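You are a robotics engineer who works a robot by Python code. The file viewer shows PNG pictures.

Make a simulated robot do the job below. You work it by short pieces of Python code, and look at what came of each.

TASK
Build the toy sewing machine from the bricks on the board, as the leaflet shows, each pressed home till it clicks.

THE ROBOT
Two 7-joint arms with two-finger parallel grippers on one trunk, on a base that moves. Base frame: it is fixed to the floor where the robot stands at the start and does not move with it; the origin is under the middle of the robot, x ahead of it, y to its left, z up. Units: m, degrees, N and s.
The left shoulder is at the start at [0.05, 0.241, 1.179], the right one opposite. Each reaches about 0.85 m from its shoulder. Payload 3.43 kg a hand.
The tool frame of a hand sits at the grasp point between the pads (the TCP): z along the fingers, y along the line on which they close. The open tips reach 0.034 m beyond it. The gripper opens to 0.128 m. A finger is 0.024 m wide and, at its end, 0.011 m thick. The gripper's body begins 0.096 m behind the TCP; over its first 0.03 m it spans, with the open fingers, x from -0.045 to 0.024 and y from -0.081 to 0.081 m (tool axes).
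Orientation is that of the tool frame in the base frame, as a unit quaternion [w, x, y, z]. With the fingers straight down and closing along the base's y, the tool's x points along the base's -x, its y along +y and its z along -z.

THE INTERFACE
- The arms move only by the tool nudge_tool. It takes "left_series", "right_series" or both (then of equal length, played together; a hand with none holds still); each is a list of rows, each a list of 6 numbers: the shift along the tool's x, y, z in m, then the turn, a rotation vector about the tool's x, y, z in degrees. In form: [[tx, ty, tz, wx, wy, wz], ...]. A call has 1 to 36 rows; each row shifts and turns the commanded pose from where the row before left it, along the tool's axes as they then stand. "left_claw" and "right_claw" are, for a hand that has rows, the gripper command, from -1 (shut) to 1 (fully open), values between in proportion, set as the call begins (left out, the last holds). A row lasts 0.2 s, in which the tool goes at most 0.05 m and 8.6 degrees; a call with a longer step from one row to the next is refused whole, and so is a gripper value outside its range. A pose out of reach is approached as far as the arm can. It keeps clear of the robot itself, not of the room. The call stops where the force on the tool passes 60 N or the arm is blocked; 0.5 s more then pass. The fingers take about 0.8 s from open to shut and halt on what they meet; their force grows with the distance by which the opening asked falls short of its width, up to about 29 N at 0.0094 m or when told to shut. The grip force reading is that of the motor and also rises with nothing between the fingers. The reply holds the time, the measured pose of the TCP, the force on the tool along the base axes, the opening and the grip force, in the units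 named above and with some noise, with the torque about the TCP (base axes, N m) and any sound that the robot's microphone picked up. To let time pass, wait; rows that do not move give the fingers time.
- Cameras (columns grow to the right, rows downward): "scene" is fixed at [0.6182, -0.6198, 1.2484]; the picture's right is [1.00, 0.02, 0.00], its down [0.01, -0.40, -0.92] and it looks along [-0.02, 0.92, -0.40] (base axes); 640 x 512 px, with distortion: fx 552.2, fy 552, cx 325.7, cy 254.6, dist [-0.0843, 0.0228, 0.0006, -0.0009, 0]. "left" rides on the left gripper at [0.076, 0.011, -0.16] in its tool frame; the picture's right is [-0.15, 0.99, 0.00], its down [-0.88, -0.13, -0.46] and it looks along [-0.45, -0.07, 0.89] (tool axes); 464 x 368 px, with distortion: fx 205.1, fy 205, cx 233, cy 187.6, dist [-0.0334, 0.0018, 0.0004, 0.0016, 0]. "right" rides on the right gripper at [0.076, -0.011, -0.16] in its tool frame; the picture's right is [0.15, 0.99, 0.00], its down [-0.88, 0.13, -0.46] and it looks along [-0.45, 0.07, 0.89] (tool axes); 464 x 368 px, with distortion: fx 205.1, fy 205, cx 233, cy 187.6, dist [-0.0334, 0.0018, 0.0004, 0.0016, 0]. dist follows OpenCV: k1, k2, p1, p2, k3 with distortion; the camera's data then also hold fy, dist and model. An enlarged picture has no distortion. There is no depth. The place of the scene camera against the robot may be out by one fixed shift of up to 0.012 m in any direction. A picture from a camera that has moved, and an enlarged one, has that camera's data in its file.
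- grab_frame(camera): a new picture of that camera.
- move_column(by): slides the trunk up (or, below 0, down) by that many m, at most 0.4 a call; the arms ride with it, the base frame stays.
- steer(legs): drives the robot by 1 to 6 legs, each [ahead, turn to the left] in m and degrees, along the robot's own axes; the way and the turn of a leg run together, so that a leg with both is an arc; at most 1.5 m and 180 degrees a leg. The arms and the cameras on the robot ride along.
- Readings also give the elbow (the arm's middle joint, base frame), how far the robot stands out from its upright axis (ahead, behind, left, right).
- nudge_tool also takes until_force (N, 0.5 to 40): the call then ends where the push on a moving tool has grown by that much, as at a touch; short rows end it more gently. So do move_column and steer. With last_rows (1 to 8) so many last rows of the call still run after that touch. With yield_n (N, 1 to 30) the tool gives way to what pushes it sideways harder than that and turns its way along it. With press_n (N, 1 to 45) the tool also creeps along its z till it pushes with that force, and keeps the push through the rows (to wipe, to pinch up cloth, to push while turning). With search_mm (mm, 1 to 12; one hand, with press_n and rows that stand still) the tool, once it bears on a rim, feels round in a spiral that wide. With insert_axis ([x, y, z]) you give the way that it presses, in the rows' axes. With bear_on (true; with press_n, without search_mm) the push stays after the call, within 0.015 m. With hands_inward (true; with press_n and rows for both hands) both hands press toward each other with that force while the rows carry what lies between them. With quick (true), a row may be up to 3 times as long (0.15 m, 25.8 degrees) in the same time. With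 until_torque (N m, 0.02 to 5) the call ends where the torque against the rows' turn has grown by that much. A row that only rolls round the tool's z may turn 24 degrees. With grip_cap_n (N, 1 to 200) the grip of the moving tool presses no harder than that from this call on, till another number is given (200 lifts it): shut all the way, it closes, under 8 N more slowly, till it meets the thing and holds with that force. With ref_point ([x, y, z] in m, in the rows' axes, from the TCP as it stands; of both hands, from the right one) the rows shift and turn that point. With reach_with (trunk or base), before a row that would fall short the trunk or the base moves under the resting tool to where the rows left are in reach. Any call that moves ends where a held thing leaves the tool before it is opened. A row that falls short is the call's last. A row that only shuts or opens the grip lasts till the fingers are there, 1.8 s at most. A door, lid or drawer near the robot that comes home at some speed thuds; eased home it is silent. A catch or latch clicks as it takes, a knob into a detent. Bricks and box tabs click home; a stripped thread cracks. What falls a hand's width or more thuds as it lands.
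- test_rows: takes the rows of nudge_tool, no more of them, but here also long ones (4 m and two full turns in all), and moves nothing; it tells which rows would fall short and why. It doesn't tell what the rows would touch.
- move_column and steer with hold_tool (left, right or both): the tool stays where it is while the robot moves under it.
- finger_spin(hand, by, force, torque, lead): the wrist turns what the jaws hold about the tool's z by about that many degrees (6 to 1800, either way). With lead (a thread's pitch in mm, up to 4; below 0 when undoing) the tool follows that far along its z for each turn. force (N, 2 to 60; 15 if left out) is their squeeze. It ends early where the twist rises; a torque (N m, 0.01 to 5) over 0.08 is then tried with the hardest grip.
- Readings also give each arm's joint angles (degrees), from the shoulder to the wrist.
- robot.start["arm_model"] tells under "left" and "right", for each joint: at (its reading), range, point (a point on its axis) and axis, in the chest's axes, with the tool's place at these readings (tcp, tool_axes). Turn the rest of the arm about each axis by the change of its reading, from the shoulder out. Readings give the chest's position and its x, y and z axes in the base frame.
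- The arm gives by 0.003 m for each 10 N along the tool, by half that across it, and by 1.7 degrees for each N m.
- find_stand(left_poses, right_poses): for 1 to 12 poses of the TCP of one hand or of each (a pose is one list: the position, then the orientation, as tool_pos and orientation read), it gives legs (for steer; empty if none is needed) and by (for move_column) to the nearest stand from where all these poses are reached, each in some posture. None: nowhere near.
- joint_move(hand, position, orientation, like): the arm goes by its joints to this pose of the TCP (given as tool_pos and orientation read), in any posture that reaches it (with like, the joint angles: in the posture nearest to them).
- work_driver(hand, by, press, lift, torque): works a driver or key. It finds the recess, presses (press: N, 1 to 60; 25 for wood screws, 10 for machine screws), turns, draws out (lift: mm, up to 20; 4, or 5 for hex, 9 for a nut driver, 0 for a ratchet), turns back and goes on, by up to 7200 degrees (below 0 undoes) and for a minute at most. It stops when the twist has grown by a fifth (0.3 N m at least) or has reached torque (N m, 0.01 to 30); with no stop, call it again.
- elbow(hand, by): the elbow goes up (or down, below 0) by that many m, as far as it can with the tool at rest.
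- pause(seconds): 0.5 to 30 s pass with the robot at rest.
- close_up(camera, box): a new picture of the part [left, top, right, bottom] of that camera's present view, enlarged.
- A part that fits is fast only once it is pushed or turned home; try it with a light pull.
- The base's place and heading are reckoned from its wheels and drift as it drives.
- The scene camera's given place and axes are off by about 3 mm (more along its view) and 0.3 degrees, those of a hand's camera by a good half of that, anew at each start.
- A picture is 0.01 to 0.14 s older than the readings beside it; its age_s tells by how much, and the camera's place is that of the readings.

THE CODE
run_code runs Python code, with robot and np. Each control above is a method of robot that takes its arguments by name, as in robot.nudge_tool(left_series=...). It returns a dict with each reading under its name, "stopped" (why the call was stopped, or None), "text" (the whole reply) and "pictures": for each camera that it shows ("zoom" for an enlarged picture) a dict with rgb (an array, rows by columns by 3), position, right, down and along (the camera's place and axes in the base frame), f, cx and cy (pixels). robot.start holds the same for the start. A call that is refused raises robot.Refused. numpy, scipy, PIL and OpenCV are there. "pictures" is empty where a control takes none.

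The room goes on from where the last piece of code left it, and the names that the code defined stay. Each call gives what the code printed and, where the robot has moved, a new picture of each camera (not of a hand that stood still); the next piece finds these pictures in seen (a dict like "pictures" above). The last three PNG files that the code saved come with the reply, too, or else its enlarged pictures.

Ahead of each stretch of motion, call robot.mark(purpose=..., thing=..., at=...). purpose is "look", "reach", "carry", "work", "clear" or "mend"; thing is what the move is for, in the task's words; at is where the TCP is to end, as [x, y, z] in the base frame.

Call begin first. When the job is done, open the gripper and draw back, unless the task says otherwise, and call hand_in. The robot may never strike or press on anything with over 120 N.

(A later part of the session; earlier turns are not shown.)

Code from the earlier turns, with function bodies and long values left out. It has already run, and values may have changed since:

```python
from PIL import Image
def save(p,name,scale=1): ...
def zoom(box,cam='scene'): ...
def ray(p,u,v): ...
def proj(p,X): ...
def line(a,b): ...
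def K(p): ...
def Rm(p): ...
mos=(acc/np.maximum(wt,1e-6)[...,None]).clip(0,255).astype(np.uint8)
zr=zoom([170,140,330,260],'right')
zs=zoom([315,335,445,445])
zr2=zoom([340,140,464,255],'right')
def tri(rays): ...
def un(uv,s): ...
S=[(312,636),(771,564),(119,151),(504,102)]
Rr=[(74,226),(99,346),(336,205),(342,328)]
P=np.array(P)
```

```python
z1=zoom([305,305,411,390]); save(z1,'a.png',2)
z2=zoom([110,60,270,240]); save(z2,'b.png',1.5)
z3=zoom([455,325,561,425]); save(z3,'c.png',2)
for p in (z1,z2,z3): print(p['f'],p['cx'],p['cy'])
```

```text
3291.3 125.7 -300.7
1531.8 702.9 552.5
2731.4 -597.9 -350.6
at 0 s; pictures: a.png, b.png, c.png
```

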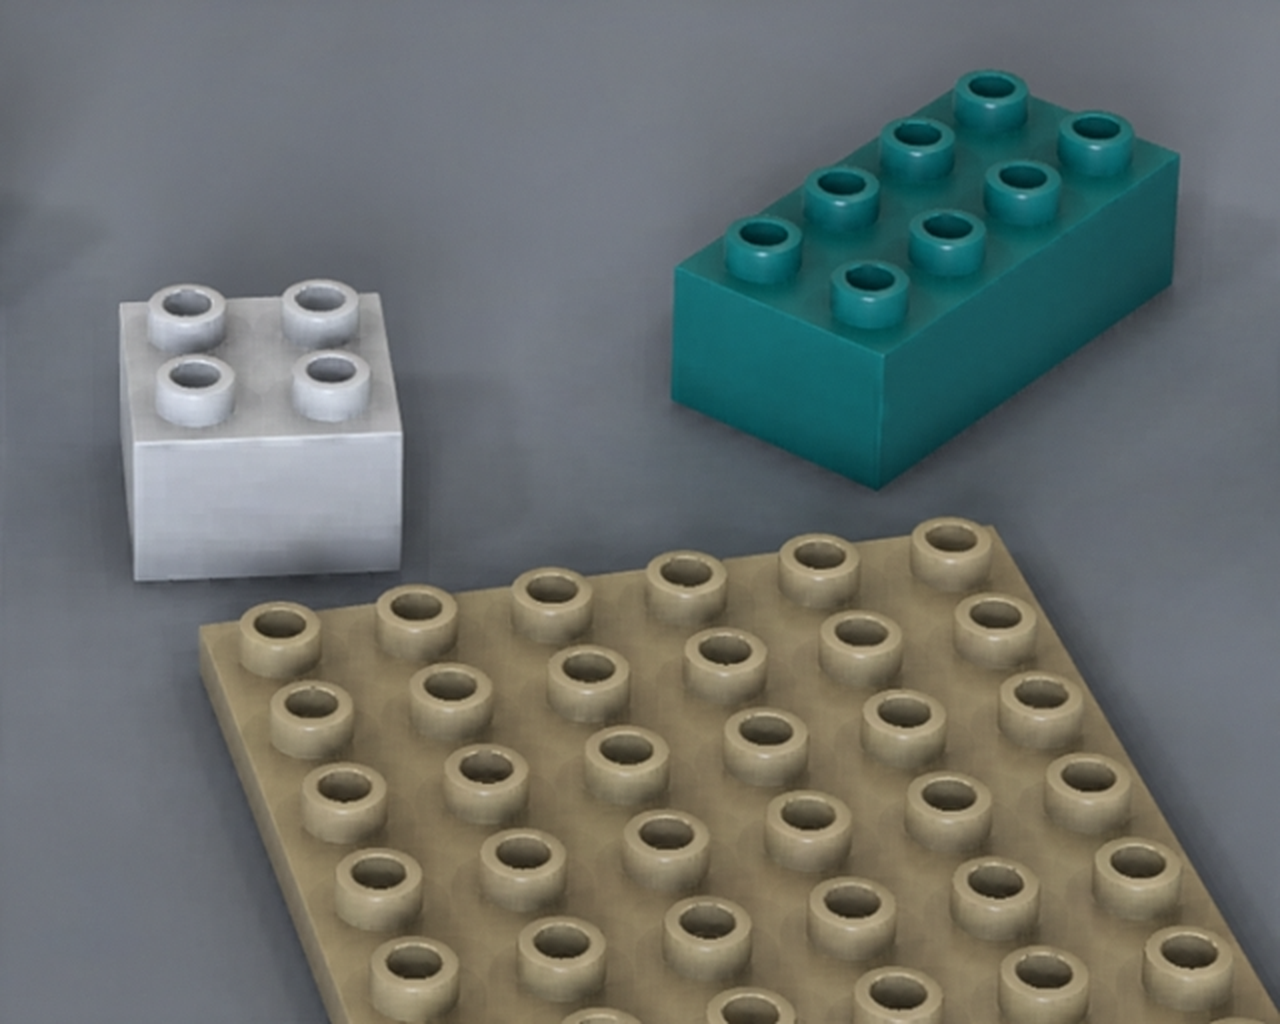

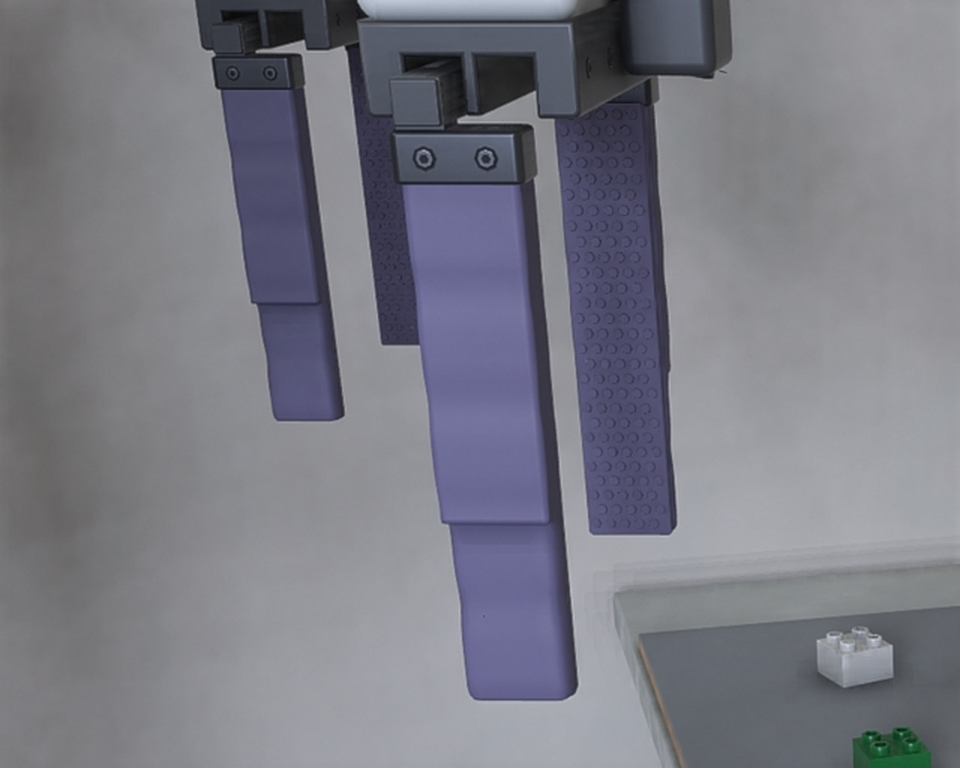

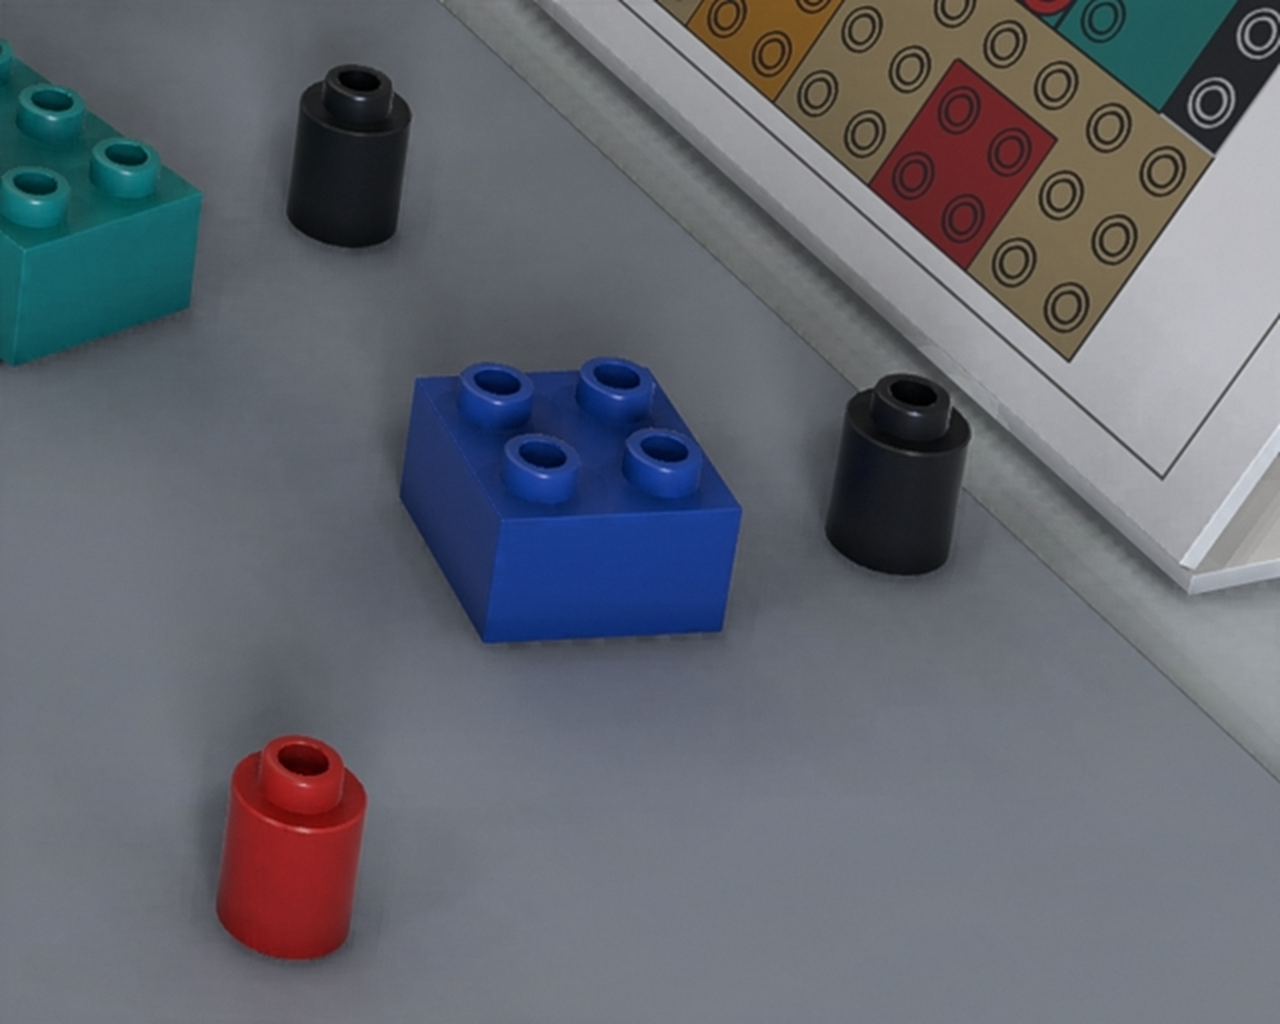

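```python
src=r'''
import numpy as np, cv2
from PIL import Image
from scipy.spatial.transform import Rotation as Rot
from scipy.optimize import minimize, least_squares
from scipy.ndimage import map_coordinates
PIT=0.016; HB=0.0192; HP=0.0064; SH=0.0045; SRO=0.0047; SRI=0.0031; GAP=0.0001
KIND={'2x2':(2,2,HB),'2x3':(3,2,HB),'2x4':(4,2,HB),'2x8':(8,2,HB),'p2x2':(2,2,HP),'p2x4':(4,2,HP),'base':(10,6,HP),'round':(1,1,HB),'slope':(2,2,HB)}
RR=0.0078; LIP=0.0045
def Rz(a): 
    a=np.radians(a); return np.array([[np.cos(a),-np.sin(a),0],[np.sin(a),np.cos(a),0],[0,0,1]])
def studs(kind):
    nx,ny,h=KIND[kind]
    s=[((i-(nx-1)/2)*PIT,(j-(ny-1)/2)*PIT) for i in range(nx) for j in range(ny)]
    if kind=='slope': s=[q for q in s if q[0]<0]     # slope falls toward local +x
    return np.array(s)
def seg(a,b,step):
    a=np.array(a,float);b=np.array(b,float);n=max(2,int(np.linalg.norm(b-a)/step))
    t=(np.arange(n)+.5)/n
    return a+t[:,None]*(b-a),np.tile((b-a)/np.linalg.norm(b-a),(n,1))
def circ(c,r,n):
    t=np.arange(n)*2*np.pi/n
    return np.c_[c[0]+r*np.cos(t),c[1]+r*np.sin(t),np.full(n,c[2])],np.c_[-np.sin(t),np.cos(t),np.zeros(n)]
def hit_box(P,C,lo,hi):
    D=C-P
    with np.errstate(divide='ignore',invalid='ignore'):
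        t1=(lo-P)/D;t2=(hi-P)/D
    tn=np.nanmax(np.minimum(t1,t2),1);tf=np.nanmin(np.maximum(t1,t2),1)
    return (tf>np.maximum(tn,0))&(tn<1)
def hit_cyl(P,C,c,r,z0,z1):
    D=C-P;o=P[:,:2]-c;d=D[:,:2]
    a=(d*d).sum(1)+1e-15;b=(o*d).sum(1);cc=(o*o).sum(1)-r*r
    disc=b*b-a*cc;ok=disc>0;s=np.sqrt(np.maximum(disc,0))
    t1=(-b-s)/a;t2=(-b+s)/a
    ta=(z0-P[:,2])/D[:,2];tb=(z1-P[:,2])/D[:,2]
    tn=np.maximum(t1,np.minimum(ta,tb));tf=np.minimum(t2,np.maximum(ta,tb))
    return ok&(tf>np.maximum(tn,0))
def hidden_local(kind,P,C,e=0.00015):
    nx,ny,h=KIND[kind];a=nx*PIT/2-GAP-e;b=ny*PIT/2-GAP-e
    if kind=='round': H=hit_cyl(P,C,np.zeros(2),RR-e,e,h-e)
    elif kind=='slope':
        H=hit_box(P,C,np.array([-a,-b,e]),np.array([-e,b,h-e]))
        for k in range(8):
            H|=hit_box(P,C,np.array([-e,-b,e]),np.array([a*(k+1)/8,b,h-(h-LIP)*(k+1)/8-2*e]))
    else: H=hit_box(P,C,np.array([-a,-b,e]),np.array([a,b,h-e]))
    for s in studs(kind): H|=hit_cyl(P,C,s,SRO-e,h,h+SH-e)
    return H
def edges(kind,C,step=0.001):
    nx,ny,h=KIND[kind];a=nx*PIT/2-GAP;b=ny*PIT/2-GAP;L=[]
    def sil(c,r,z0,z1):
        d=C[:2]-c;d=d/np.linalg.norm(d);n=np.array([-d[1],d[0]])
        for s in(1,-1): L.append(seg([*(c+s*r*n),z0],[*(c+s*r*n),z1],step))
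    if kind=='round':
        L.append(circ((0,0,0),RR,48));L.append(circ((0,0,h),RR,48));sil(np.zeros(2),RR,0,h)
    elif kind=='slope':
        pr=[(-a,0),(a,0),(a,LIP),(0,h),(-a,h)]
        for k in range(5):
            p,q=pr[k],pr[(k+1)%5]
            for s in(b,-b): L.append(seg((p[0],s,p[1]),(q[0],s,q[1]),step))
            L.append(seg((p[0],-b,p[1]),(p[0],b,p[1]),step))
    else:
        cs=[(-a,-b),(a,-b),(a,b),(-a,b)]
        for k in range(4):
            p,q=cs[k],cs[(k+1)%4]
            for z in(0,h): L.append(seg((*p,z),(*q,z),step))
            L.append(seg((*p,0),(*p,h),step))
    for s in studs(kind):
        L.append(circ((*s,h+SH),SRO,20));L.append(circ((*s,h+SH),SRI,20))
    P=np.concatenate([l[0] for l in L]);T=np.concatenate([l[1] for l in L])
    v=~hidden_local(kind,P,C)
    return P[v],T[v]
def proj(p,X):
    X=np.asarray(X,float)-p['position'];z=X@p['along']
    x=(X@p['right'])/z;y=(X@p['down'])/z
    if 'dist' in p and p['dist'] is not None:
        k1,k2,p1,p2,k3=p['dist'];r2=x*x+y*y;s=1+k1*r2+k2*r2*r2+k3*r2**3
        x,y=x*s+2*p1*x*y+p2*(r2+2*x*x),y*s+p1*(r2+2*y*y)+2*p2*x*y
    return np.stack([p['cx']+p['f']*x,p['cy']+p['f']*y],-1)
def ray(p,u,v):
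    x=(u-p['cx'])/p['f'];y=(v-p['cy'])/p['f']
    if 'dist' in p and p['dist'] is not None:
        x,y=cv2.undistortPoints(np.array([[[x,y]]],float),np.eye(3),np.array(p['dist']))[0,0]
    d=p['along']+p['right']*x+p['down']*y
    return d/np.linalg.norm(d)
def onz(p,u,v,z):
    d=ray(p,u,v);return p['position']+d*(z-p['position'][2])/d[2]
def grad(p,sig):
    c=p.setdefault('_g',{})
    if sig not in c:
        im=np.sqrt(p['rgb'].astype(np.float32)+4)*16
        im=cv2.GaussianBlur(im,(0,0),sig)
        c[sig]=(cv2.Sobel(im,cv2.CV_32F,1,0)*sig/8,cv2.Sobel(im,cv2.CV_32F,0,1)*sig/8)
    return c[sig]
def samp(im,uv):
    return cv2.remap(im,uv[None,:,0].astype(np.float32),uv[None,:,1].astype(np.float32),cv2.INTER_LINEAR,borderValue=0)[0]
def bil(im,uv):
    h,w=im.shape[:2];x=np.clip(uv[:,0],0,w-1.001);y=np.clip(uv[:,1],0,h-1.001)
    i=y.astype(int);j=x.astype(int);a=(x-j)[:,None];b=(y-i)[:,None]
    return (im[i,j]*(1-a)+im[i,j+1]*a)*(1-b)+(im[i+1,j]*(1-a)+im[i+1,j+1]*a)*b
def vis_pts(p,kind,t,R,occ=()):
    C=R.T@(p['position']-t);P,T=edges(kind,C);Wp=P@R.T+t;keep=np.ones(len(P),bool)
    for o in occ:
        k2,t2,R2=o;Pl=(Wp-t2)@R2;Cl=R2.T@(p['position']-t2)
        keep&=~(hidden_local(k2,Pl,Cl) if isinstance(k2,str) else hit_box(Pl,Cl,k2[0],k2[1]))
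    uv=proj(p,Wp);h,w=p['rgb'].shape[:2]
    keep&=(uv[:,0]>3)&(uv[:,0]<w-4)&(uv[:,1]>3)&(uv[:,1]<h-4)
    return P[keep],T[keep]
def escore(p,Wp,Wt,sig,sat=6.):
    uv=proj(p,Wp);d=proj(p,Wp+Wt*1e-4)-uv;d/=np.linalg.norm(d,axis=1)[:,None]+1e-12
    gx,gy=grad(p,sig);gx=bil(gx,uv);gy=bil(gy,uv)
    gn=np.linalg.norm(-gx*d[:,1:]+gy*d[:,:1],axis=1);gt=np.linalg.norm(gx*d[:,:1]+gy*d[:,1:],axis=1)
    f=lambda g:g/(g+sat)
    return f(gn)-0.5*f(gt)
def apply(t,R,x,dof):
    v=dict(zip(dof,x))
    t2=t+np.array([v.get(k,0) for k in 'xyz'])*1e-3
    return t2,Rot.from_rotvec(np.radians([v.get(k,0) for k in 'abc'])).as_matrix()@R
def fit(views,parts,t,R,dof='xyc',occ=(),grid=None,sigs=(3,1.5)):
    """parts: kind or list of (kind,t_local,R_local); returns t,R,score"""
    if isinstance(parts,str): parts=[(parts,np.zeros(3),np.eye(3))]
    t=np.array(t,float)
    def pts(t,R):
        out=[];wp=[(k,t+R@tl,R@Rl) for k,tl,Rl in parts]
        for p in views:
            PP=[];TT=[]
            for n,(k,tl,Rl) in enumerate(parts):
                P,T=vis_pts(p,k,wp[n][1],wp[n][2],list(occ)+wp[:n]+wp[n+1:]);PP.append(P@Rl.T+tl);TT.append(T@Rl.T)
            out.append((np.concatenate(PP),np.concatenate(TT)))
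        return out
    def cost(x,t,R,E,sig):
        t2,R2=apply(t,R,x,dof)
        return -np.concatenate([escore(p,P@R2.T+t2,T@R2.T,sig) for p,(P,T) in zip(views,E) if len(P)]).mean()
    if grid:
        import itertools
        E=pts(t,R);E=[(P[::2],T[::2]) for P,T in E]
        c=[(cost(x,t,R,E,sigs[0]),x) for x in itertools.product(*[grid.get(k,[0]) for k in dof])]
        t,R=apply(t,R,min(c)[1],dof)
    for sig in sigs:
        E=pts(t,R);n=len(dof)
        r=minimize(cost,np.zeros(n),args=(t,R,E,sig),method='Nelder-Mead',options=dict(initial_simplex=np.vstack([np.zeros(n),np.eye(n)*0.25*sig]),xatol=0.01,fatol=1e-5,maxiter=600))
        t,R=apply(t,R,r.x,dof)
    return t,R,-r.fun
def yaw(R): return np.degrees(np.arctan2(R[1,0],R[0,0]))
def overlay(p,items,occ=(),s=2,col=(255,0,255)):
    im=cv2.resize(p['rgb'],None,fx=s,fy=s,interpolation=cv2.INTER_CUBIC)
    for n,(k,t,R) in enumerate(items):
        P,T=vis_pts(p,k,t,R,list(occ)+list(items[:n])+list(items[n+1:]))
        if len(P)==0: continue
        for u in (proj(p,P@R.T+t)+.5)*s-.5: cv2.circle(im,(int(round(u[0]*16)),int(round(u[1]*16))),14,col,-1,cv2.LINE_AA,4)
    return im
'''
open('vis.py','w').write(src); exec(src)
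t,R,sc=fit([zs],'base',[0.6657,-0.0474,0.8108],Rz(103.5),'xyzc',grid=dict(x=[-1,0,1],y=[-1,0,1]))
print(t,yaw(R),sc)
t2,R2,sc=fit([zr],'base',[0.6657,-0.0474,0.8108],Rz(103.5),'xyzc',sigs=(1.5,1))
print(t2,yaw(R2),sc)
t3,R3,sc=fit([zs,zr],'base',t,R,'xyzc',sigs=(1.5,1))
print(t3,yaw(R3),sc)
Image.fromarray(overlay(zs,[('base',t,R)])).save('a.png')
Image.fromarray(overlay(zr,[('base',t2,R2)],s=3)).save('b.png')
```

```text
[ 0.66541822 -0.04921614  0.81153426] 103.60519767243429 0.5863018273853297
[ 0.66704077 -0.04719419  0.8102418 ] 103.67768692831704 0.5226271263846349
[ 0.6654669  -0.04865153  0.81117383] 103.62283961636764 0.4903107953871358
at 0 s; pictures: a.png, b.png
```

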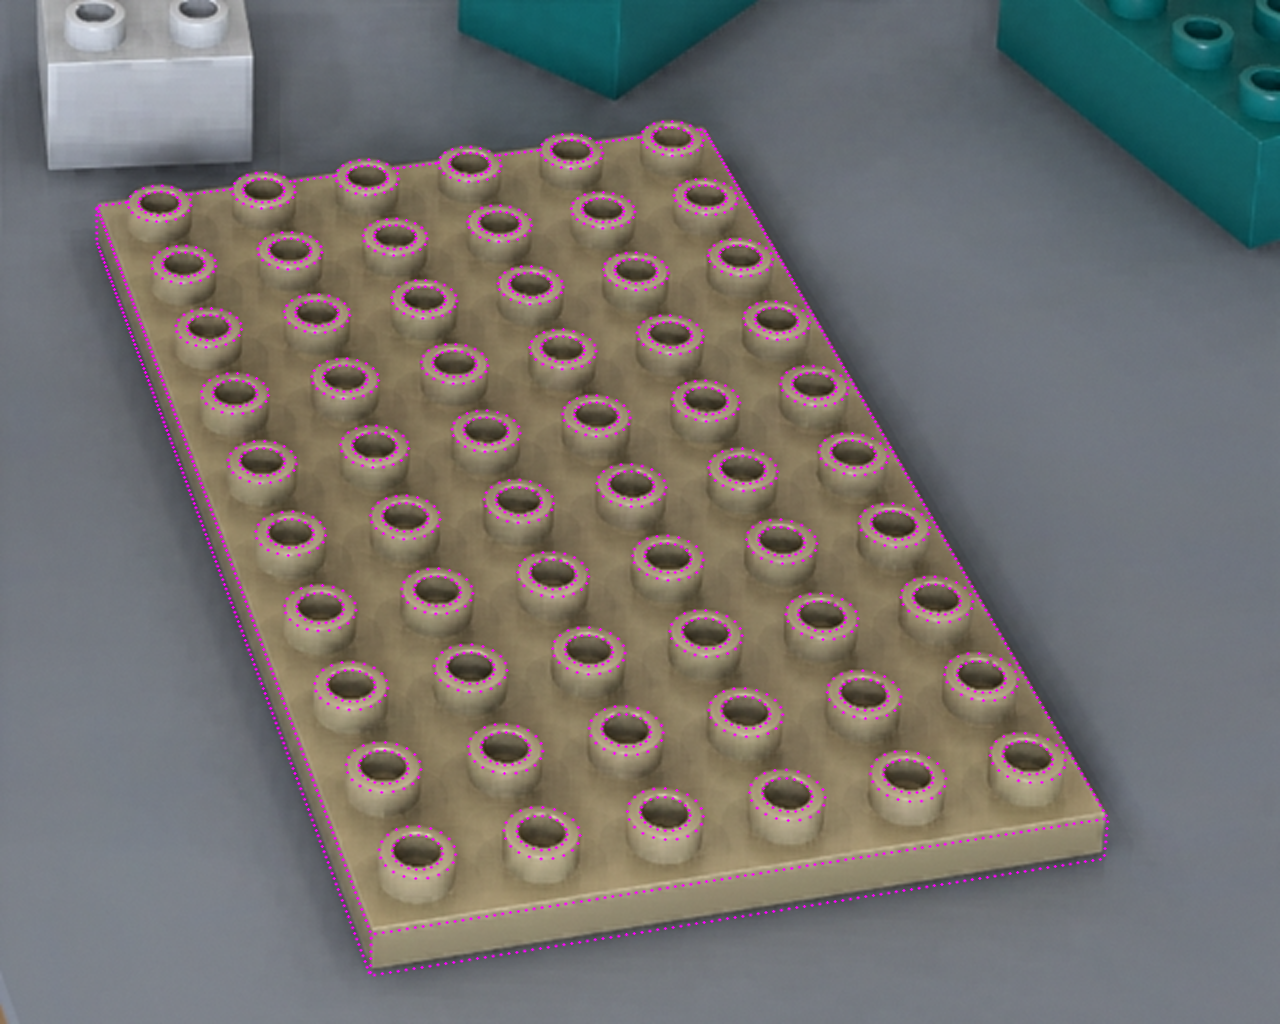

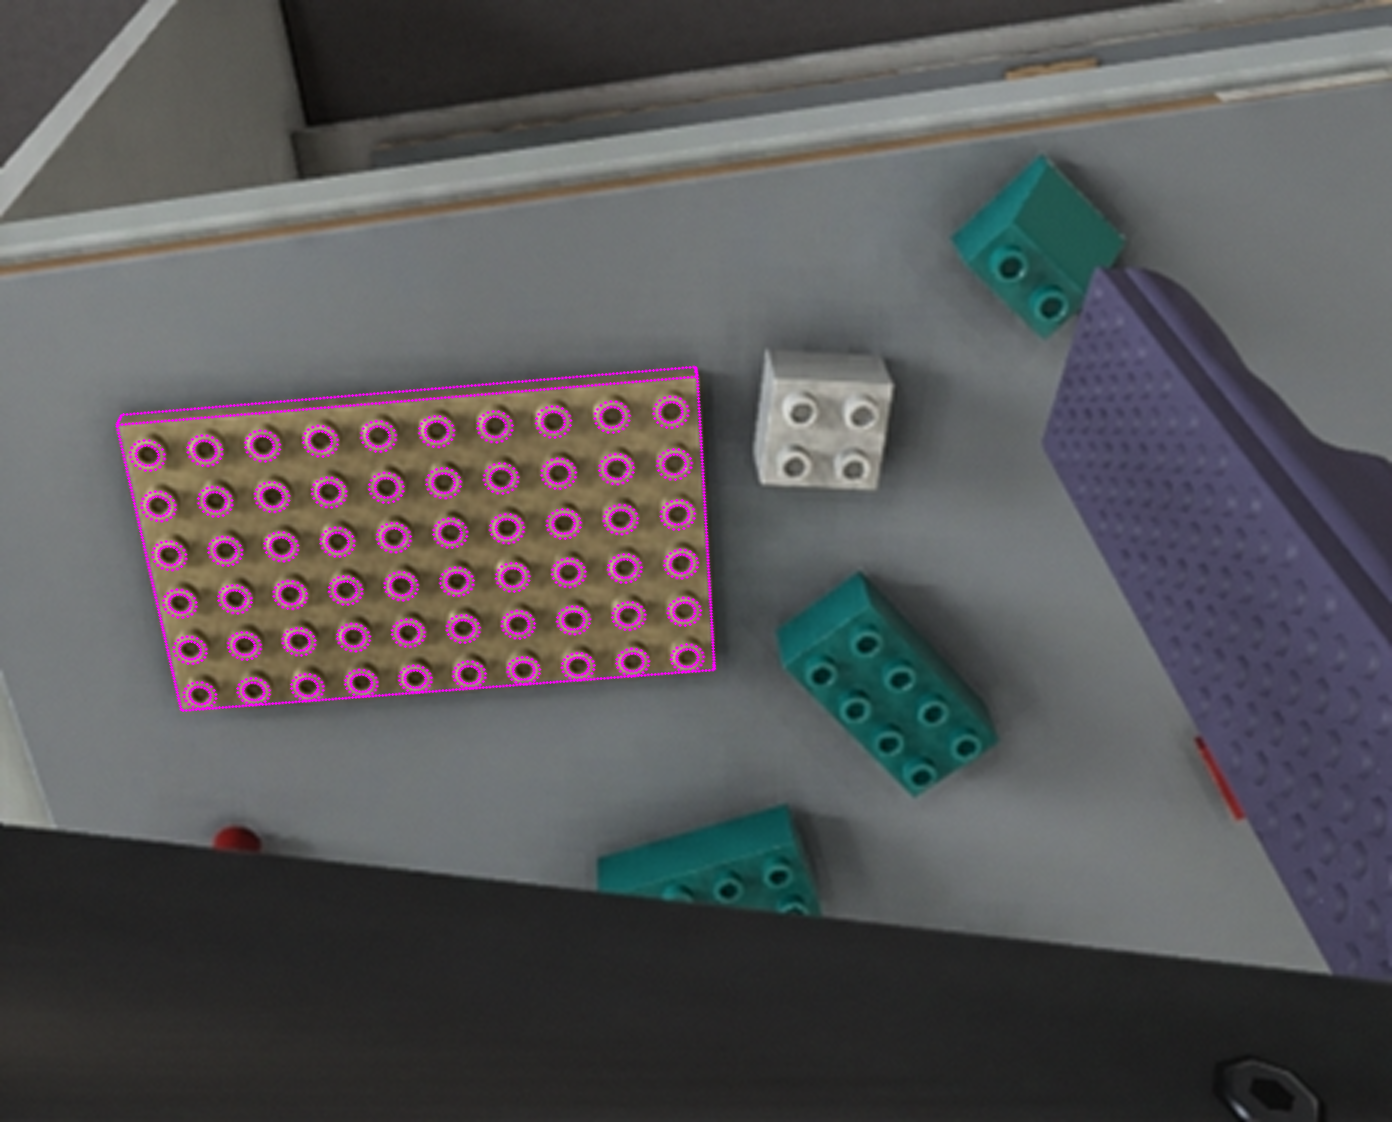

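```python
def zoom_at(cam,X,half,P0=None,minw=None):
    p=P0 or robot.grab_frame(camera=cam)['pictures'][cam]
    h,w=p['rgb'].shape[:2]
    uv=proj(p,X);d=(np.asarray(X)-p['position'])@p['along']
    bw=max(2*half*p['f']/d*w/h*0.9,minw or w/6);bh=bw*h/w
    l=np.clip(uv[0]-bw/2,0,w-bw);t_=np.clip(uv[1]-bh/2,0,h-bh)
    return zoom([round(l),round(t_),round(l+bw),round(t_+bh)],cam)
S0=robot.start['pictures']['scene']
ZB=0.8115
init={'teal24a':('2x4',(382,327)),'teal24b':('2x4',(443,341)),'blue':('2x2',(502,374)),'yellow':('2x2',(408,255)),'redp':('p2x2',(385,293)),
'pink':('p2x4',(321,205.5)),'whiteA':('2x2',(326,341)),'whiteB':('2x2',(278,213)),'blk1':('round',(480.5,341)),'blk2':('round',(534,372)),'blk3':('round',(272.5,254)),'blk4':('round',(308,214)),
'teal22':('2x2',(455,309)),'black23':('2x3',(342,227)),'white28':('2x8',(362.5,242)),'tealp':('p2x4',(364,260)),'slopeA':('slope',(290,325)),'slopeB':('slope',(365,220)),'yelr':('round',(322,233)),'redr':('round',(474,409)),'green':('2x2',(287,238))}
OBJ={};ZV={};th=[]
for n,(k,uv) in init.items():
    X=onz(S0,*uv,ZB+KIND[k][2]/2+0.001)
    p=zoom_at('scene',X,0.03,S0);ZV[n]=p
    X[2]=ZB
    per={'round':1,'slope':360,'2x2':90,'p2x2':90}.get(k,180)
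    best=None
    for a in np.arange(0,per,15):
        r_=fit([p],k,X,Rz(a),'xy' if k=='round' else 'xyc',grid=dict(x=[-2,0,2],y=[-6,-3,0,3,6]),sigs=(4,))
        if best is None or r_[2]>best[2]: best=r_
    t,R,sc=fit([p],k,best[0],best[1],'xy' if k=='round' else 'xyc',sigs=(2.5,1.5))
    OBJ[n]=[k,t,R];print(n,t.round(4),round(yaw(R),1),round(sc,2))
    im=overlay(p,[(k,t,R)],s=1);c=proj(p,t+[0,0,.01]).astype(int)
    hw=260 if k=='2x8' else 150
    im=cv2.copyMakeBorder(im,300,300,300,300,0)[c[1]+300-hw:c[1]+300+hw,c[0]+300-hw:c[0]+300+hw];th.append(cv2.resize(im,(300,300)))
th+= [th[0]*0]*3
Image.fromarray(np.vstack([np.hstack(th[i*6:i*6+6]) for i in range(4)])).save('a.png')
```

```text
teal24a [0.6892 0.091  0.8115] 50.2 0.56
teal24b [0.7722 0.0532 0.8115] 118.2 0.54
blue [ 0.8367 -0.0253  0.8115] 5.1 0.56
yellow [0.7592 0.3613 0.8115] 5.4 0.56
redp [0.7032 0.214  0.8115] 39.1 0.56
pink [0.5801 0.6804 0.8115] 18.3 0.43
whiteA [0.6065 0.0533 0.8115] 5.0 0.6
whiteB [0.4831 0.6038 0.8115] 32.8 0.51
blk1 [0.828  0.0565 0.8115] 0.0 0.64
blk2 [ 0.8814 -0.0193  0.8115] 0.0 0.62
blk3 [0.4966 0.3638 0.8115] 0.0 0.63
blk4 [0.554  0.6034 0.8115] 0.0 0.57
teal22 [0.8091 0.146  0.8115] 65.0 0.58
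black23 [0.6331 0.515  0.8115] 72.9 0.55
white28 [0.6732 0.4275 0.8115] 16.9 0.52
tealp [0.6751 0.352  0.8115] 154.1 0.55
slopeA [0.5492 0.0994 0.8115] 145.8 0.54
slopeB [0.6872 0.5663 0.8115] 43.0 0.52
yelr [0.5898 0.4766 0.8115] 0.0 0.59
redr [ 0.7849 -0.0952  0.8115] 0.0 0.61
green [0.5169 0.4459 0.8115] 21.3 0.52
at 0 s; pictures: a.png
```

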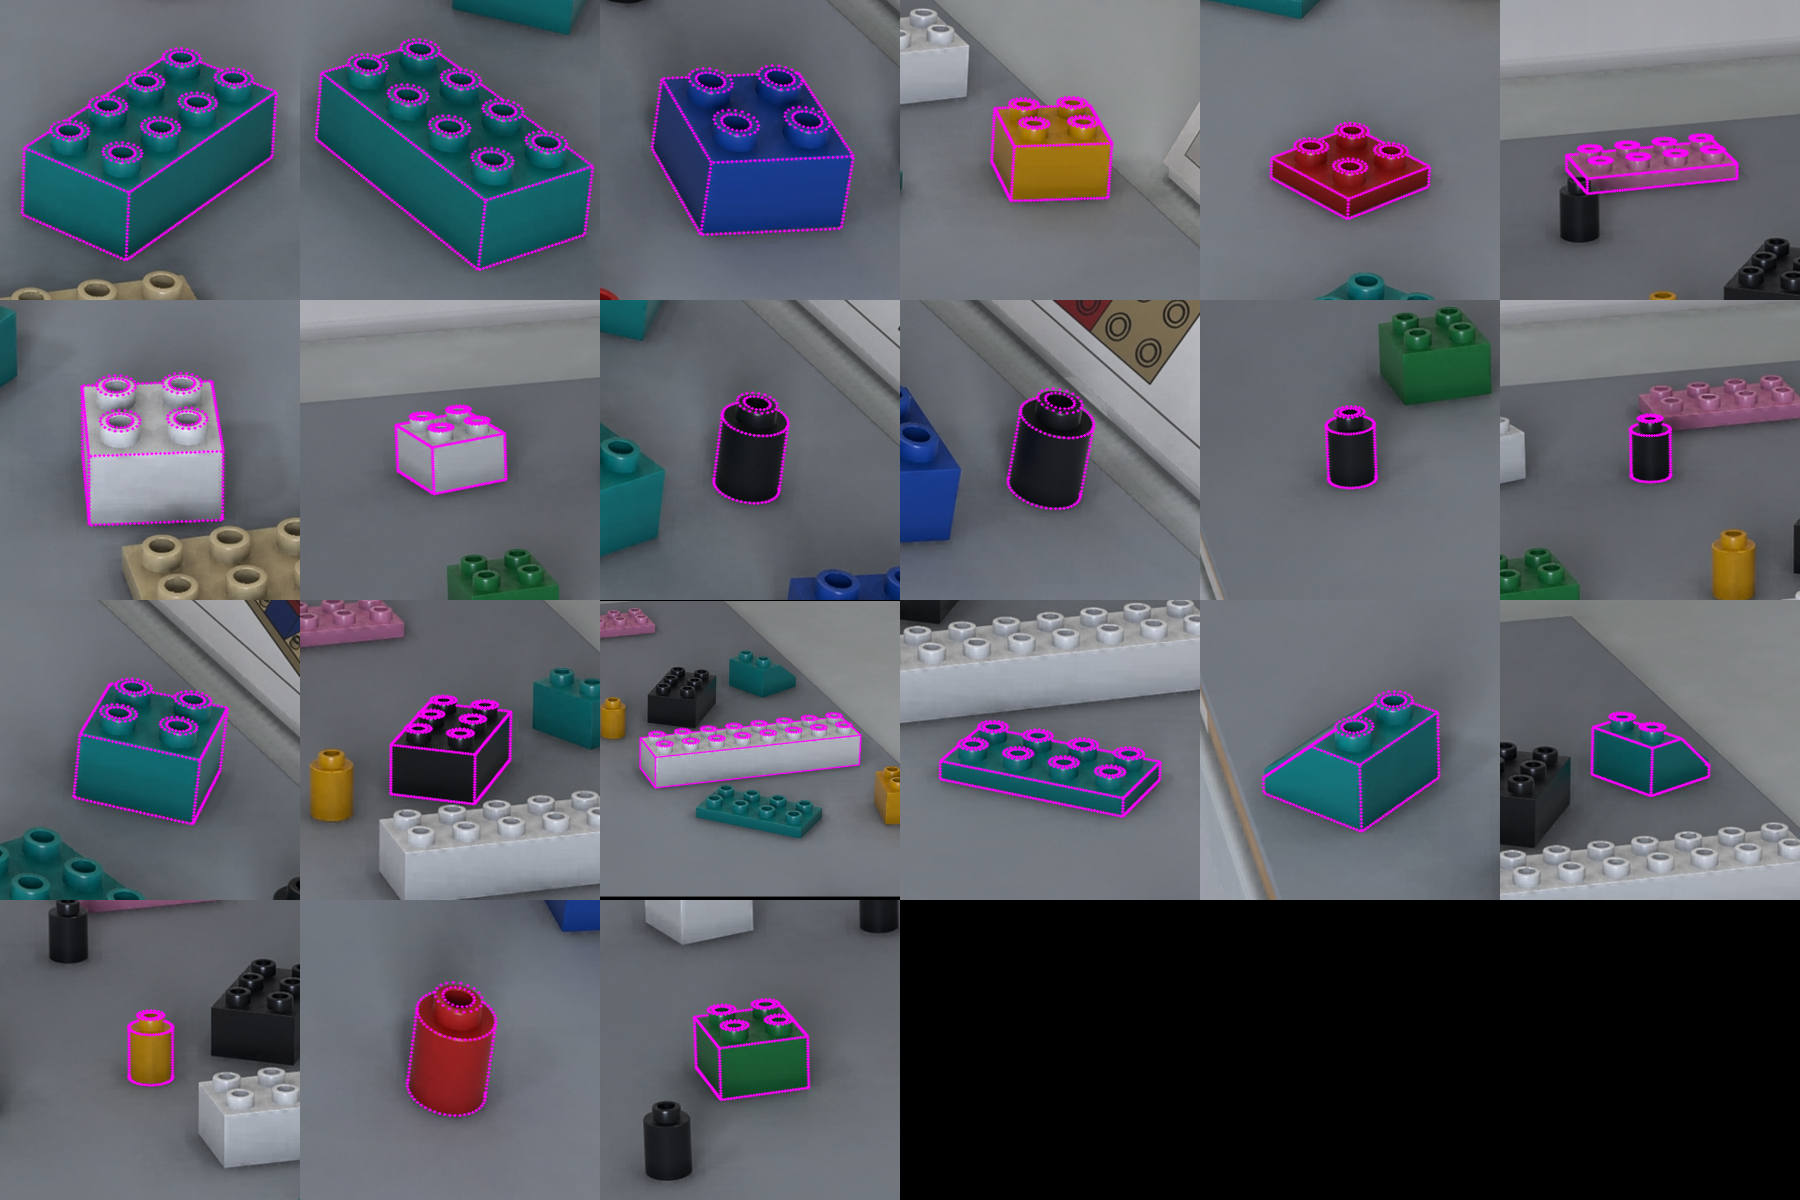

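```python
def setk():
    global KIND
    KIND={'2x2':(2,2,HB),'2x3':(3,2,HB),'2x4':(4,2,HB),'2x8':(8,2,HB),'p2x2':(2,2,HP),'p2x4':(4,2,HP),'base':(10,6,HP),'round':(1,1,HB),'slope':(2,2,HB)}
def tot(names):
    return np.mean([fit([ZV[n]],OBJ[n][0],OBJ[n][1],OBJ[n][2],'xy',sigs=(1.2,))[2] for n in names])
for par,vals,names in [('SH',[.0036,.004,.0043,.0046,.0049],['teal24a','teal24b','blue','whiteA','redp']),('HB',[.0184,.0188,.0192,.0196],['teal24a','teal24b','blue','whiteA']),('HP',[.0056,.006,.0064,.0068],['redp','tealp']),
   ('SRO',[.0044,.0047,.005],['teal24a','blue','whiteA']),('SRI',[.0026,.0029,.0032],['teal24a','blue','whiteA']),('GAP',[0,.0001,.0002,.0003],['teal24a','blue','whiteA']),('RR',[.0075,.0077,.0079,.0081],['blk1','redr','blk2']),('LIP',[.004,.005,.006,.007],['slopeA','slopeB'])]:
    old=globals()[par];res=[]
    for v in vals:
        globals()[par]=v;setk();res.append(round(tot(names),3))
    globals()[par]=old;setk();print(par,vals,res)
# board corners etc
for nm,uv,z in [('board near front',(327,487),ZB),('board near back',(594,426),ZB),('board far front',(226,208),ZB),('board far back',(351,197),ZB),('desk far front',(220,199),ZB-.005),('desk far back',(409,183),ZB-.005),('leaflet BR',(563,382),ZB-.005),('leaflet BL',(428,260),ZB-.005),('wall floor',(85,455),0),('wall floor2',(250,428),0),('panel floor',(254,434),0),('wheel',(95,490),0.1)]:
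    print(nm,onz(S0,*uv,z).round(3))
save(zoom([0,330,230,512]),'a.png');save(zoom([380,0,640,200]),'b.png')
save(robot.start['pictures']['left'],'c.png',2)
```

```text
SH [0.0036, 0.004, 0.0043, 0.0046, 0.0049] [np.float64(0.574), np.float64(0.578), np.float64(0.565), np.float64(0.543), np.float64(0.513)]
HB [0.0184, 0.0188, 0.0192, 0.0196] [np.float64(0.576), np.float64(0.568), np.float64(0.548), np.float64(0.525)]
HP [0.0056, 0.006, 0.0064, 0.0068] [np.float64(0.569), np.float64(0.566), np.float64(0.554), np.float64(0.533)]
SRO [0.0044, 0.0047, 0.005] [np.float64(0.567), np.float64(0.557), np.float64(0.536)]
SRI [0.0026, 0.0029, 0.0032] [np.float64(0.538), np.float64(0.553), np.float64(0.556)]
GAP [0, 0.0001, 0.0002, 0.0003] [np.float64(0.542), np.float64(0.557), np.float64(0.567), np.float64(0.571)]
RR [0.0075, 0.0077, 0.0079, 0.0081] [np.float64(0.638), np.float64(0.62), np.float64(0.578), np.float64(0.529)]
LIP [0.004, 0.005, 0.006, 0.007] [np.float64(0.509), np.float64(0.522), np.float64(0.532), np.float64(0.541)]
board near front [ 0.612 -0.206  0.812]
board near back [ 0.925 -0.114  0.812]
board far front [0.347 0.672 0.812]
board far back [0.659 0.767 0.812]
desk far front [0.315 0.761 0.806]
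desk far back [0.83  0.921 0.806]
leaflet BR [ 0.923 -0.021  0.806]
leaflet BL [0.802 0.375 0.806]
wall floor [-0.16   0.665  0.   ]
wall floor2 [0.341 0.809 0.   ]
panel floor [0.358 0.781 0.   ]
wheel [-0.018  0.435  0.1  ]
at 0 s; pictures: a.png, b.png, c.png
```

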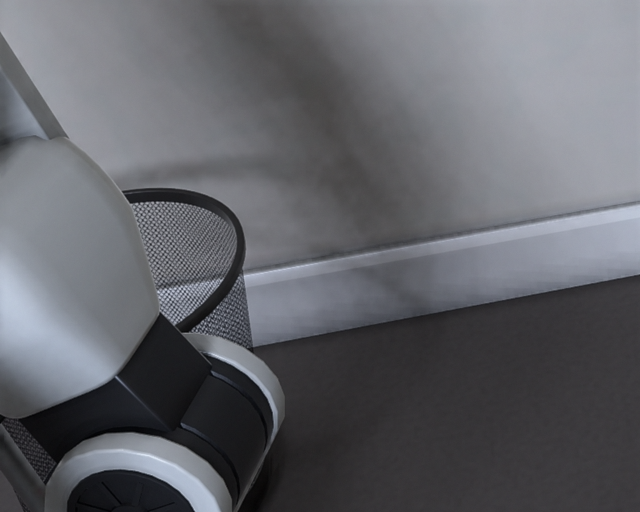

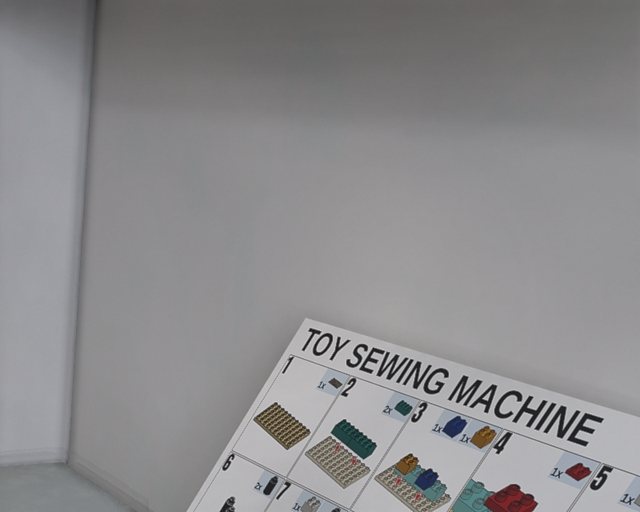

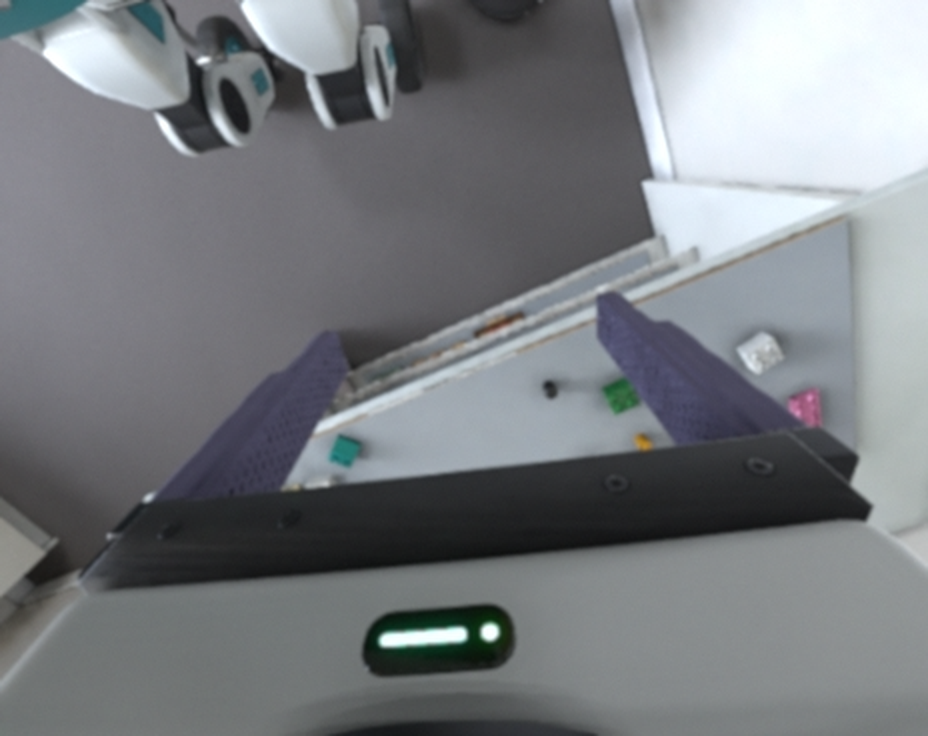

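```python
pars=['SH','HB','HP','SRO','SRI','GAP']
SH,HB,HP,SRO,SRI,GAP=.0042,.0192,.0062,.0046,.003,.0002;setk()
names=['teal24a','teal24b','blue','whiteA','redp','teal22']
ZV['base']=zs;OBJ['base']=['base',np.array([0.66541822,-0.04921614,0.81153426]),Rz(103.6)]
names.append('base')
cur={n:list(OBJ[n]) for n in names}
def tot2(upd=False):
    s=[]
    for n in names:
        t,R,sc=fit([ZV[n]],cur[n][0],cur[n][1],cur[n][2],'xyc' if n!='base' else 'xyzc',sigs=(1.0,));s.append(sc)
        if upd: cur[n][1:]=t,R
    return np.mean(s)
import time;t0=time.time()
for it in range(2):
    tot2(True)
    for n in names[:-1]:
        # move along the ray to the base's height
        o=S0['position'];t=cur[n][1];cur[n][1]=o+(t-o)*(cur['base'][1][2]-o[2])/(t[2]-o[2])
    for par in pars:
        v0=globals()[par];d=0.00015;sc=[]
        for v in(v0-d,v0,v0+d):
            globals()[par]=v;setk();sc.append(tot2())
        a=np.polyfit([-1,0,1],sc,2);x=np.clip(-a[1]/2/a[0],-2,2) if a[0]<0 else np.sign(a[1])*1.5
        globals()[par]=v0+x*d;setk()
    print({p:round(globals()[p]*1e3,2) for p in pars},cur['base'][1],time.time()-t0)
Image.fromarray(overlay(ZV['teal24a'],[tuple(cur['teal24a'])],s=3)[400:1200,400:1500]).save('a.png')
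```

```text
{'SH': np.float64(3.9), 'HB': np.float64(19.03), 'HP': np.float64(6.22), 'SRO': np.float64(4.54), 'SRI': np.float64(2.98), 'GAP': np.float64(0.3)} [ 0.66539079 -0.0489993   0.81192542] 14.776628732681274
{'SH': np.float64(3.96), 'HB': np.float64(19.05), 'HP': np.float64(6.22), 'SRO': np.float64(4.54), 'SRI': np.float64(2.98), 'GAP': np.float64(0.32)} [ 0.66534969 -0.04884651  0.81210792] 26.536855220794678
at 0 s; pictures: a.png
```

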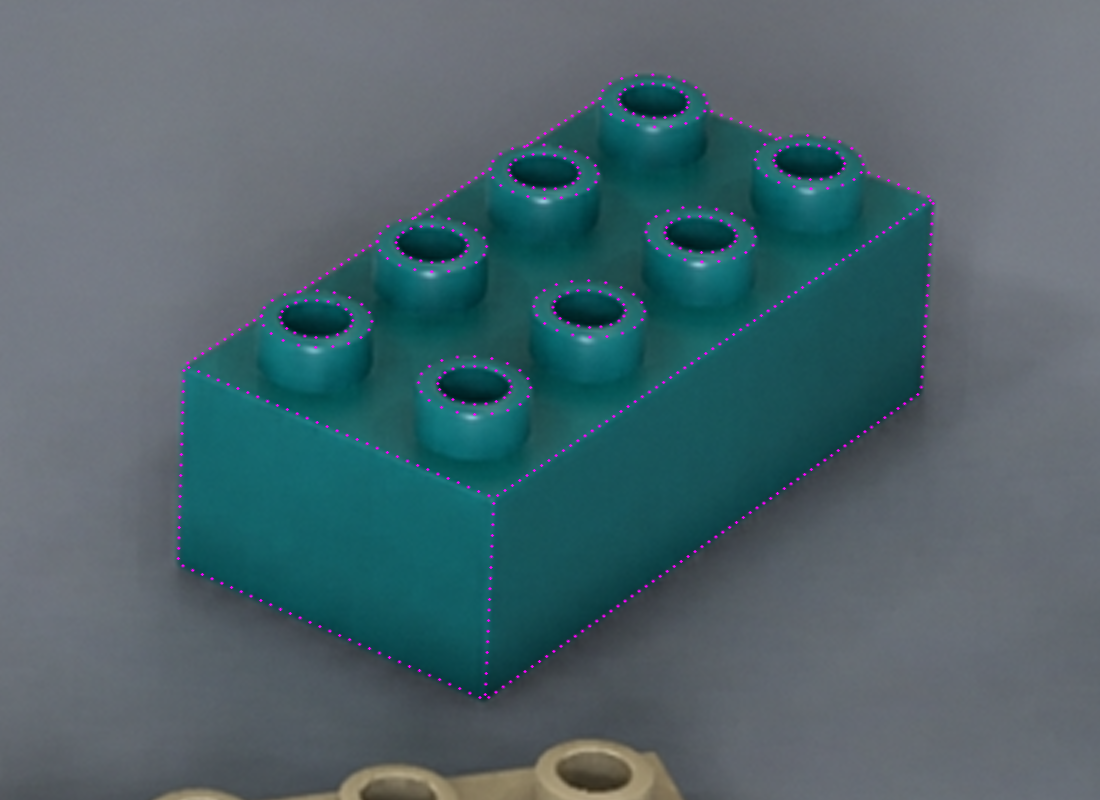

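```python
SH,HB,HP,SRO,SRI,GAP,RR,LIP=.0039,.0192,.0064,.00455,.003,.0003,.0076,.0064;setk()
ZB=0.8120
for n in OBJ:
    k,t,R=OBJ[n]
    if n=='base': t,R,sc=fit([ZV[n]],k,t,R,'xyzc',sigs=(2,1))
    else:
        o=S0['position'];t=o+(t-o)*(ZB-o[2])/(t[2]-o[2]);t,R,sc=fit([ZV[n]],k,t,R,'xy' if k=='round' else 'xyc',sigs=(2,1))
    OBJ[n]=[k,t,R];print(n,t.round(4),round(yaw(R),1),round(sc,2))
AM=robot.start['arm_model']
def fk(hand,q):
    m=AM[hand];R=np.eye(3);t=np.zeros(3);pts=[]
    for a,p,q0,qi in zip(m['axis'],m['point'],m['at'],q):
        p=np.array(p);pts.append(R@p+t)
        Ri=Rot.from_rotvec(np.array(a)/np.linalg.norm(a)*np.radians(qi-q0)).as_matrix()
        t=t+R@(p-Ri@p);R=R@Ri
    return R@np.array(m['tcp'])+t,R@np.array(m['tool_axes']).T,np.array(pts)
RD=np.diag([-1.,1,-1])
def Rt(yw): return Rz(yw)@RD
def q2R(q): return Rot.from_quat([q[1],q[2],q[3],q[0]]).as_matrix()
def R2q(R): q=Rot.from_matrix(R).as_quat(); return [q[3],q[0],q[1],q[2]]
print(robot.find_stand(left_poses=[[0.58,0.68,0.85]+R2q(Rt(18)),[0.687,0.566,0.85]+R2q(Rt(43)),[0.70,-0.1,0.9]+R2q(Rt(104)),[0.70,-0.1,0.98]+R2q(Rt(104)),[0.759,0.361,0.85]+R2q(Rt(5))],
   right_poses=[[0.881,-0.019,0.85]+R2q(Rt(0)),[0.828,0.056,0.85]+R2q(Rt(0)),[0.689,0.091,0.85]+R2q(Rt(-40)),[0.68,-0.05,0.86]+R2q(Rt(-76))])['text'])
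import matplotlib; matplotlib.use('Agg')
```

```text
teal24a [0.6892 0.0909 0.812 ] 50.2 0.57
teal24b [0.7722 0.0531 0.812 ] 118.4 0.58
blue [ 0.8366 -0.0256  0.812 ] 5.3 0.58
yellow [0.7591 0.361  0.812 ] 5.7 0.58
redp [0.7032 0.214  0.812 ] 39.1 0.56
pink [0.58   0.6801 0.812 ] 18.0 0.45
whiteA [0.6064 0.0526 0.812 ] 5.1 0.64
whiteB [0.483  0.6025 0.812 ] 33.5 0.54
blk1 [0.8279 0.056  0.812 ] 0.0 0.66
blk2 [ 0.8812 -0.0199  0.812 ] 0.0 0.66
blk3 [0.4965 0.363  0.812 ] 0.0 0.63
blk4 [0.5543 0.6025 0.812 ] 0.0 0.58
teal22 [0.8092 0.146  0.812 ] 64.9 0.59
black23 [0.6333 0.5148 0.812 ] 72.9 0.57
white28 [0.6731 0.4266 0.812 ] 16.7 0.56
tealp [0.6751 0.3518 0.812 ] 154.2 0.57
slopeA [0.5494 0.0988 0.812 ] 145.6 0.56
slopeB [0.687  0.5656 0.812 ] 42.4 0.53
yelr [0.59   0.4761 0.812 ] 0.0 0.58
redr [ 0.7847 -0.0957  0.812 ] 0.0 0.63
green [0.5168 0.4454 0.812 ] 21.5 0.53
base [ 0.6654 -0.0487  0.8118] 103.6 0.6
legs: [[0.375, 0.0]]
by: -0.1
Traceback (most recent call last):
  File "code12", line 24, in <module>
    import matplotlib; matplotlib.use('Agg')
    ^^^^^^^^^^^^^^^^^
ModuleNotFoundError: No module named 'matplotlib'
at 0 s; pictures: scene
```

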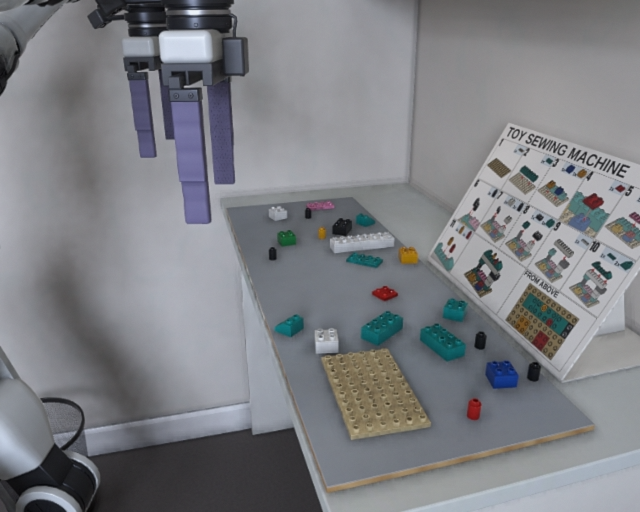

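```python
ST=dict(robot.start)
def pose(h): return np.array(ST[h+'_tool_pos']),q2R(ST[h+'_orientation'])
def tyaw(R): return yaw(R@RD.T)
def rows_from(poses,p0,R0):
    out=[]
    for p,R in poses:
        out.append([*(R0.T@(p-p0)),*np.degrees(Rot.from_matrix(R0.T@R).as_rotvec())]);p0,R0=p,R
    return [[float(v) for v in r] for r in out]
def test(h,wps,dx=0):
    p0,R0=pose(h);ps=[];y0=tyaw(R0);pp=p0
    for x,y,z,yw in wps:
        p=np.array([x-dx,y,z]);n=int(abs(yw-y0)//100)+1
        for k in range(1,n+1): ps.append((pp+(p-pp)*k/n,Rt(y0+(yw-y0)*k/n)))
        pp=p;y0=yw
    return robot.test_rows(**{h+'_series':rows_from(ps,p0,R0)})['text']
for dx in (0.30,0.32):
    print(dx,test('right',[(0.689,0.091,0.85,-40),(0.68,-0.02,0.86,-76),(0.772,0.053,0.85,-62),(0.881,-0.02,0.90,-60),(0.881,-0.02,0.85,-60),(0.828,0.056,0.85,-60),(0.67,0,0.98,-76),(0.549,0.099,0.85,-34)],dx))
    print(dx,test('left',[(0.759,0.361,0.85,6),(0.63,-0.03,0.86,14),(0.58,0.68,0.85,108),(0.68,-0.05,0.87,104),(0.483,0.603,0.85,123),(0.69,-0.1,0.96,104),(0.687,0.566,0.85,42),(0.68,-0.05,1.0,104)],dx))
L0=robot.start['pictures']['left'];R0_=robot.start['pictures']['right']
print(tri([(L0['position'],ray(L0,250,162)),(zr['position'],ray(zr,526/1.5,33/1.5))]))
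for uv in [(321,91),(331,119),(347,125),(420,95)]:
    print(uv,onz(L0,*uv,0).round(3),onz(L0,*uv,0.5).round(3),onz(L0,*uv,0.78).round(3))
save(zoom([140,80,300,190],'right'),'a.png',2);save(zoom([150,70,400,230],'left'),'b.png',2);save(zoom([0,0,240,190],'left'),'c.png',2)
```

```text
0.3 every row is in reach
Traceback (most recent call last):
  File "code13", line 19, in <module>
    print(dx,test('left',[(0.759,0.361,0.85,6),(0.63,-0.03,0.86,14),(0.58,0.68,0.85,108),(0.68,-0.05,0.87,104),(0.483,0.603,0.85,123),(0.69,-0.1,0.96,104),(0.687,0.566,0.85,42),(0.68,-0.05,1.0,104)],dx))
             ~~~~^^^^^^^^^^^^^^^^^^^^^^^^^^^^^^^^^^^^^^^^^^^^^^^^^^^^^^^^^^^^^^^^^^^^^^^^^^^^^^^^^^^^^^^^^^^^^^^^^^^^^^^^^^^^^^^^^^^^^^^^^^^^^^^^^^^^^^^^^^^^^^^^^^^^^^^^^^^^^^^^^^^^^^^^^^^^^^^^^^^^^^^^^
  File "code13", line 16, in test
    return robot.test_rows(**{h+'_series':rows_from(ps,p0,R0)})['text']
           ~~~~~~~~~~~~~~~^^^^^^^^^^^^^^^^^^^^^^^^^^^^^^^^^^^^^
Refused: row 7 goes too far
at 0 s; pictures: scene
```

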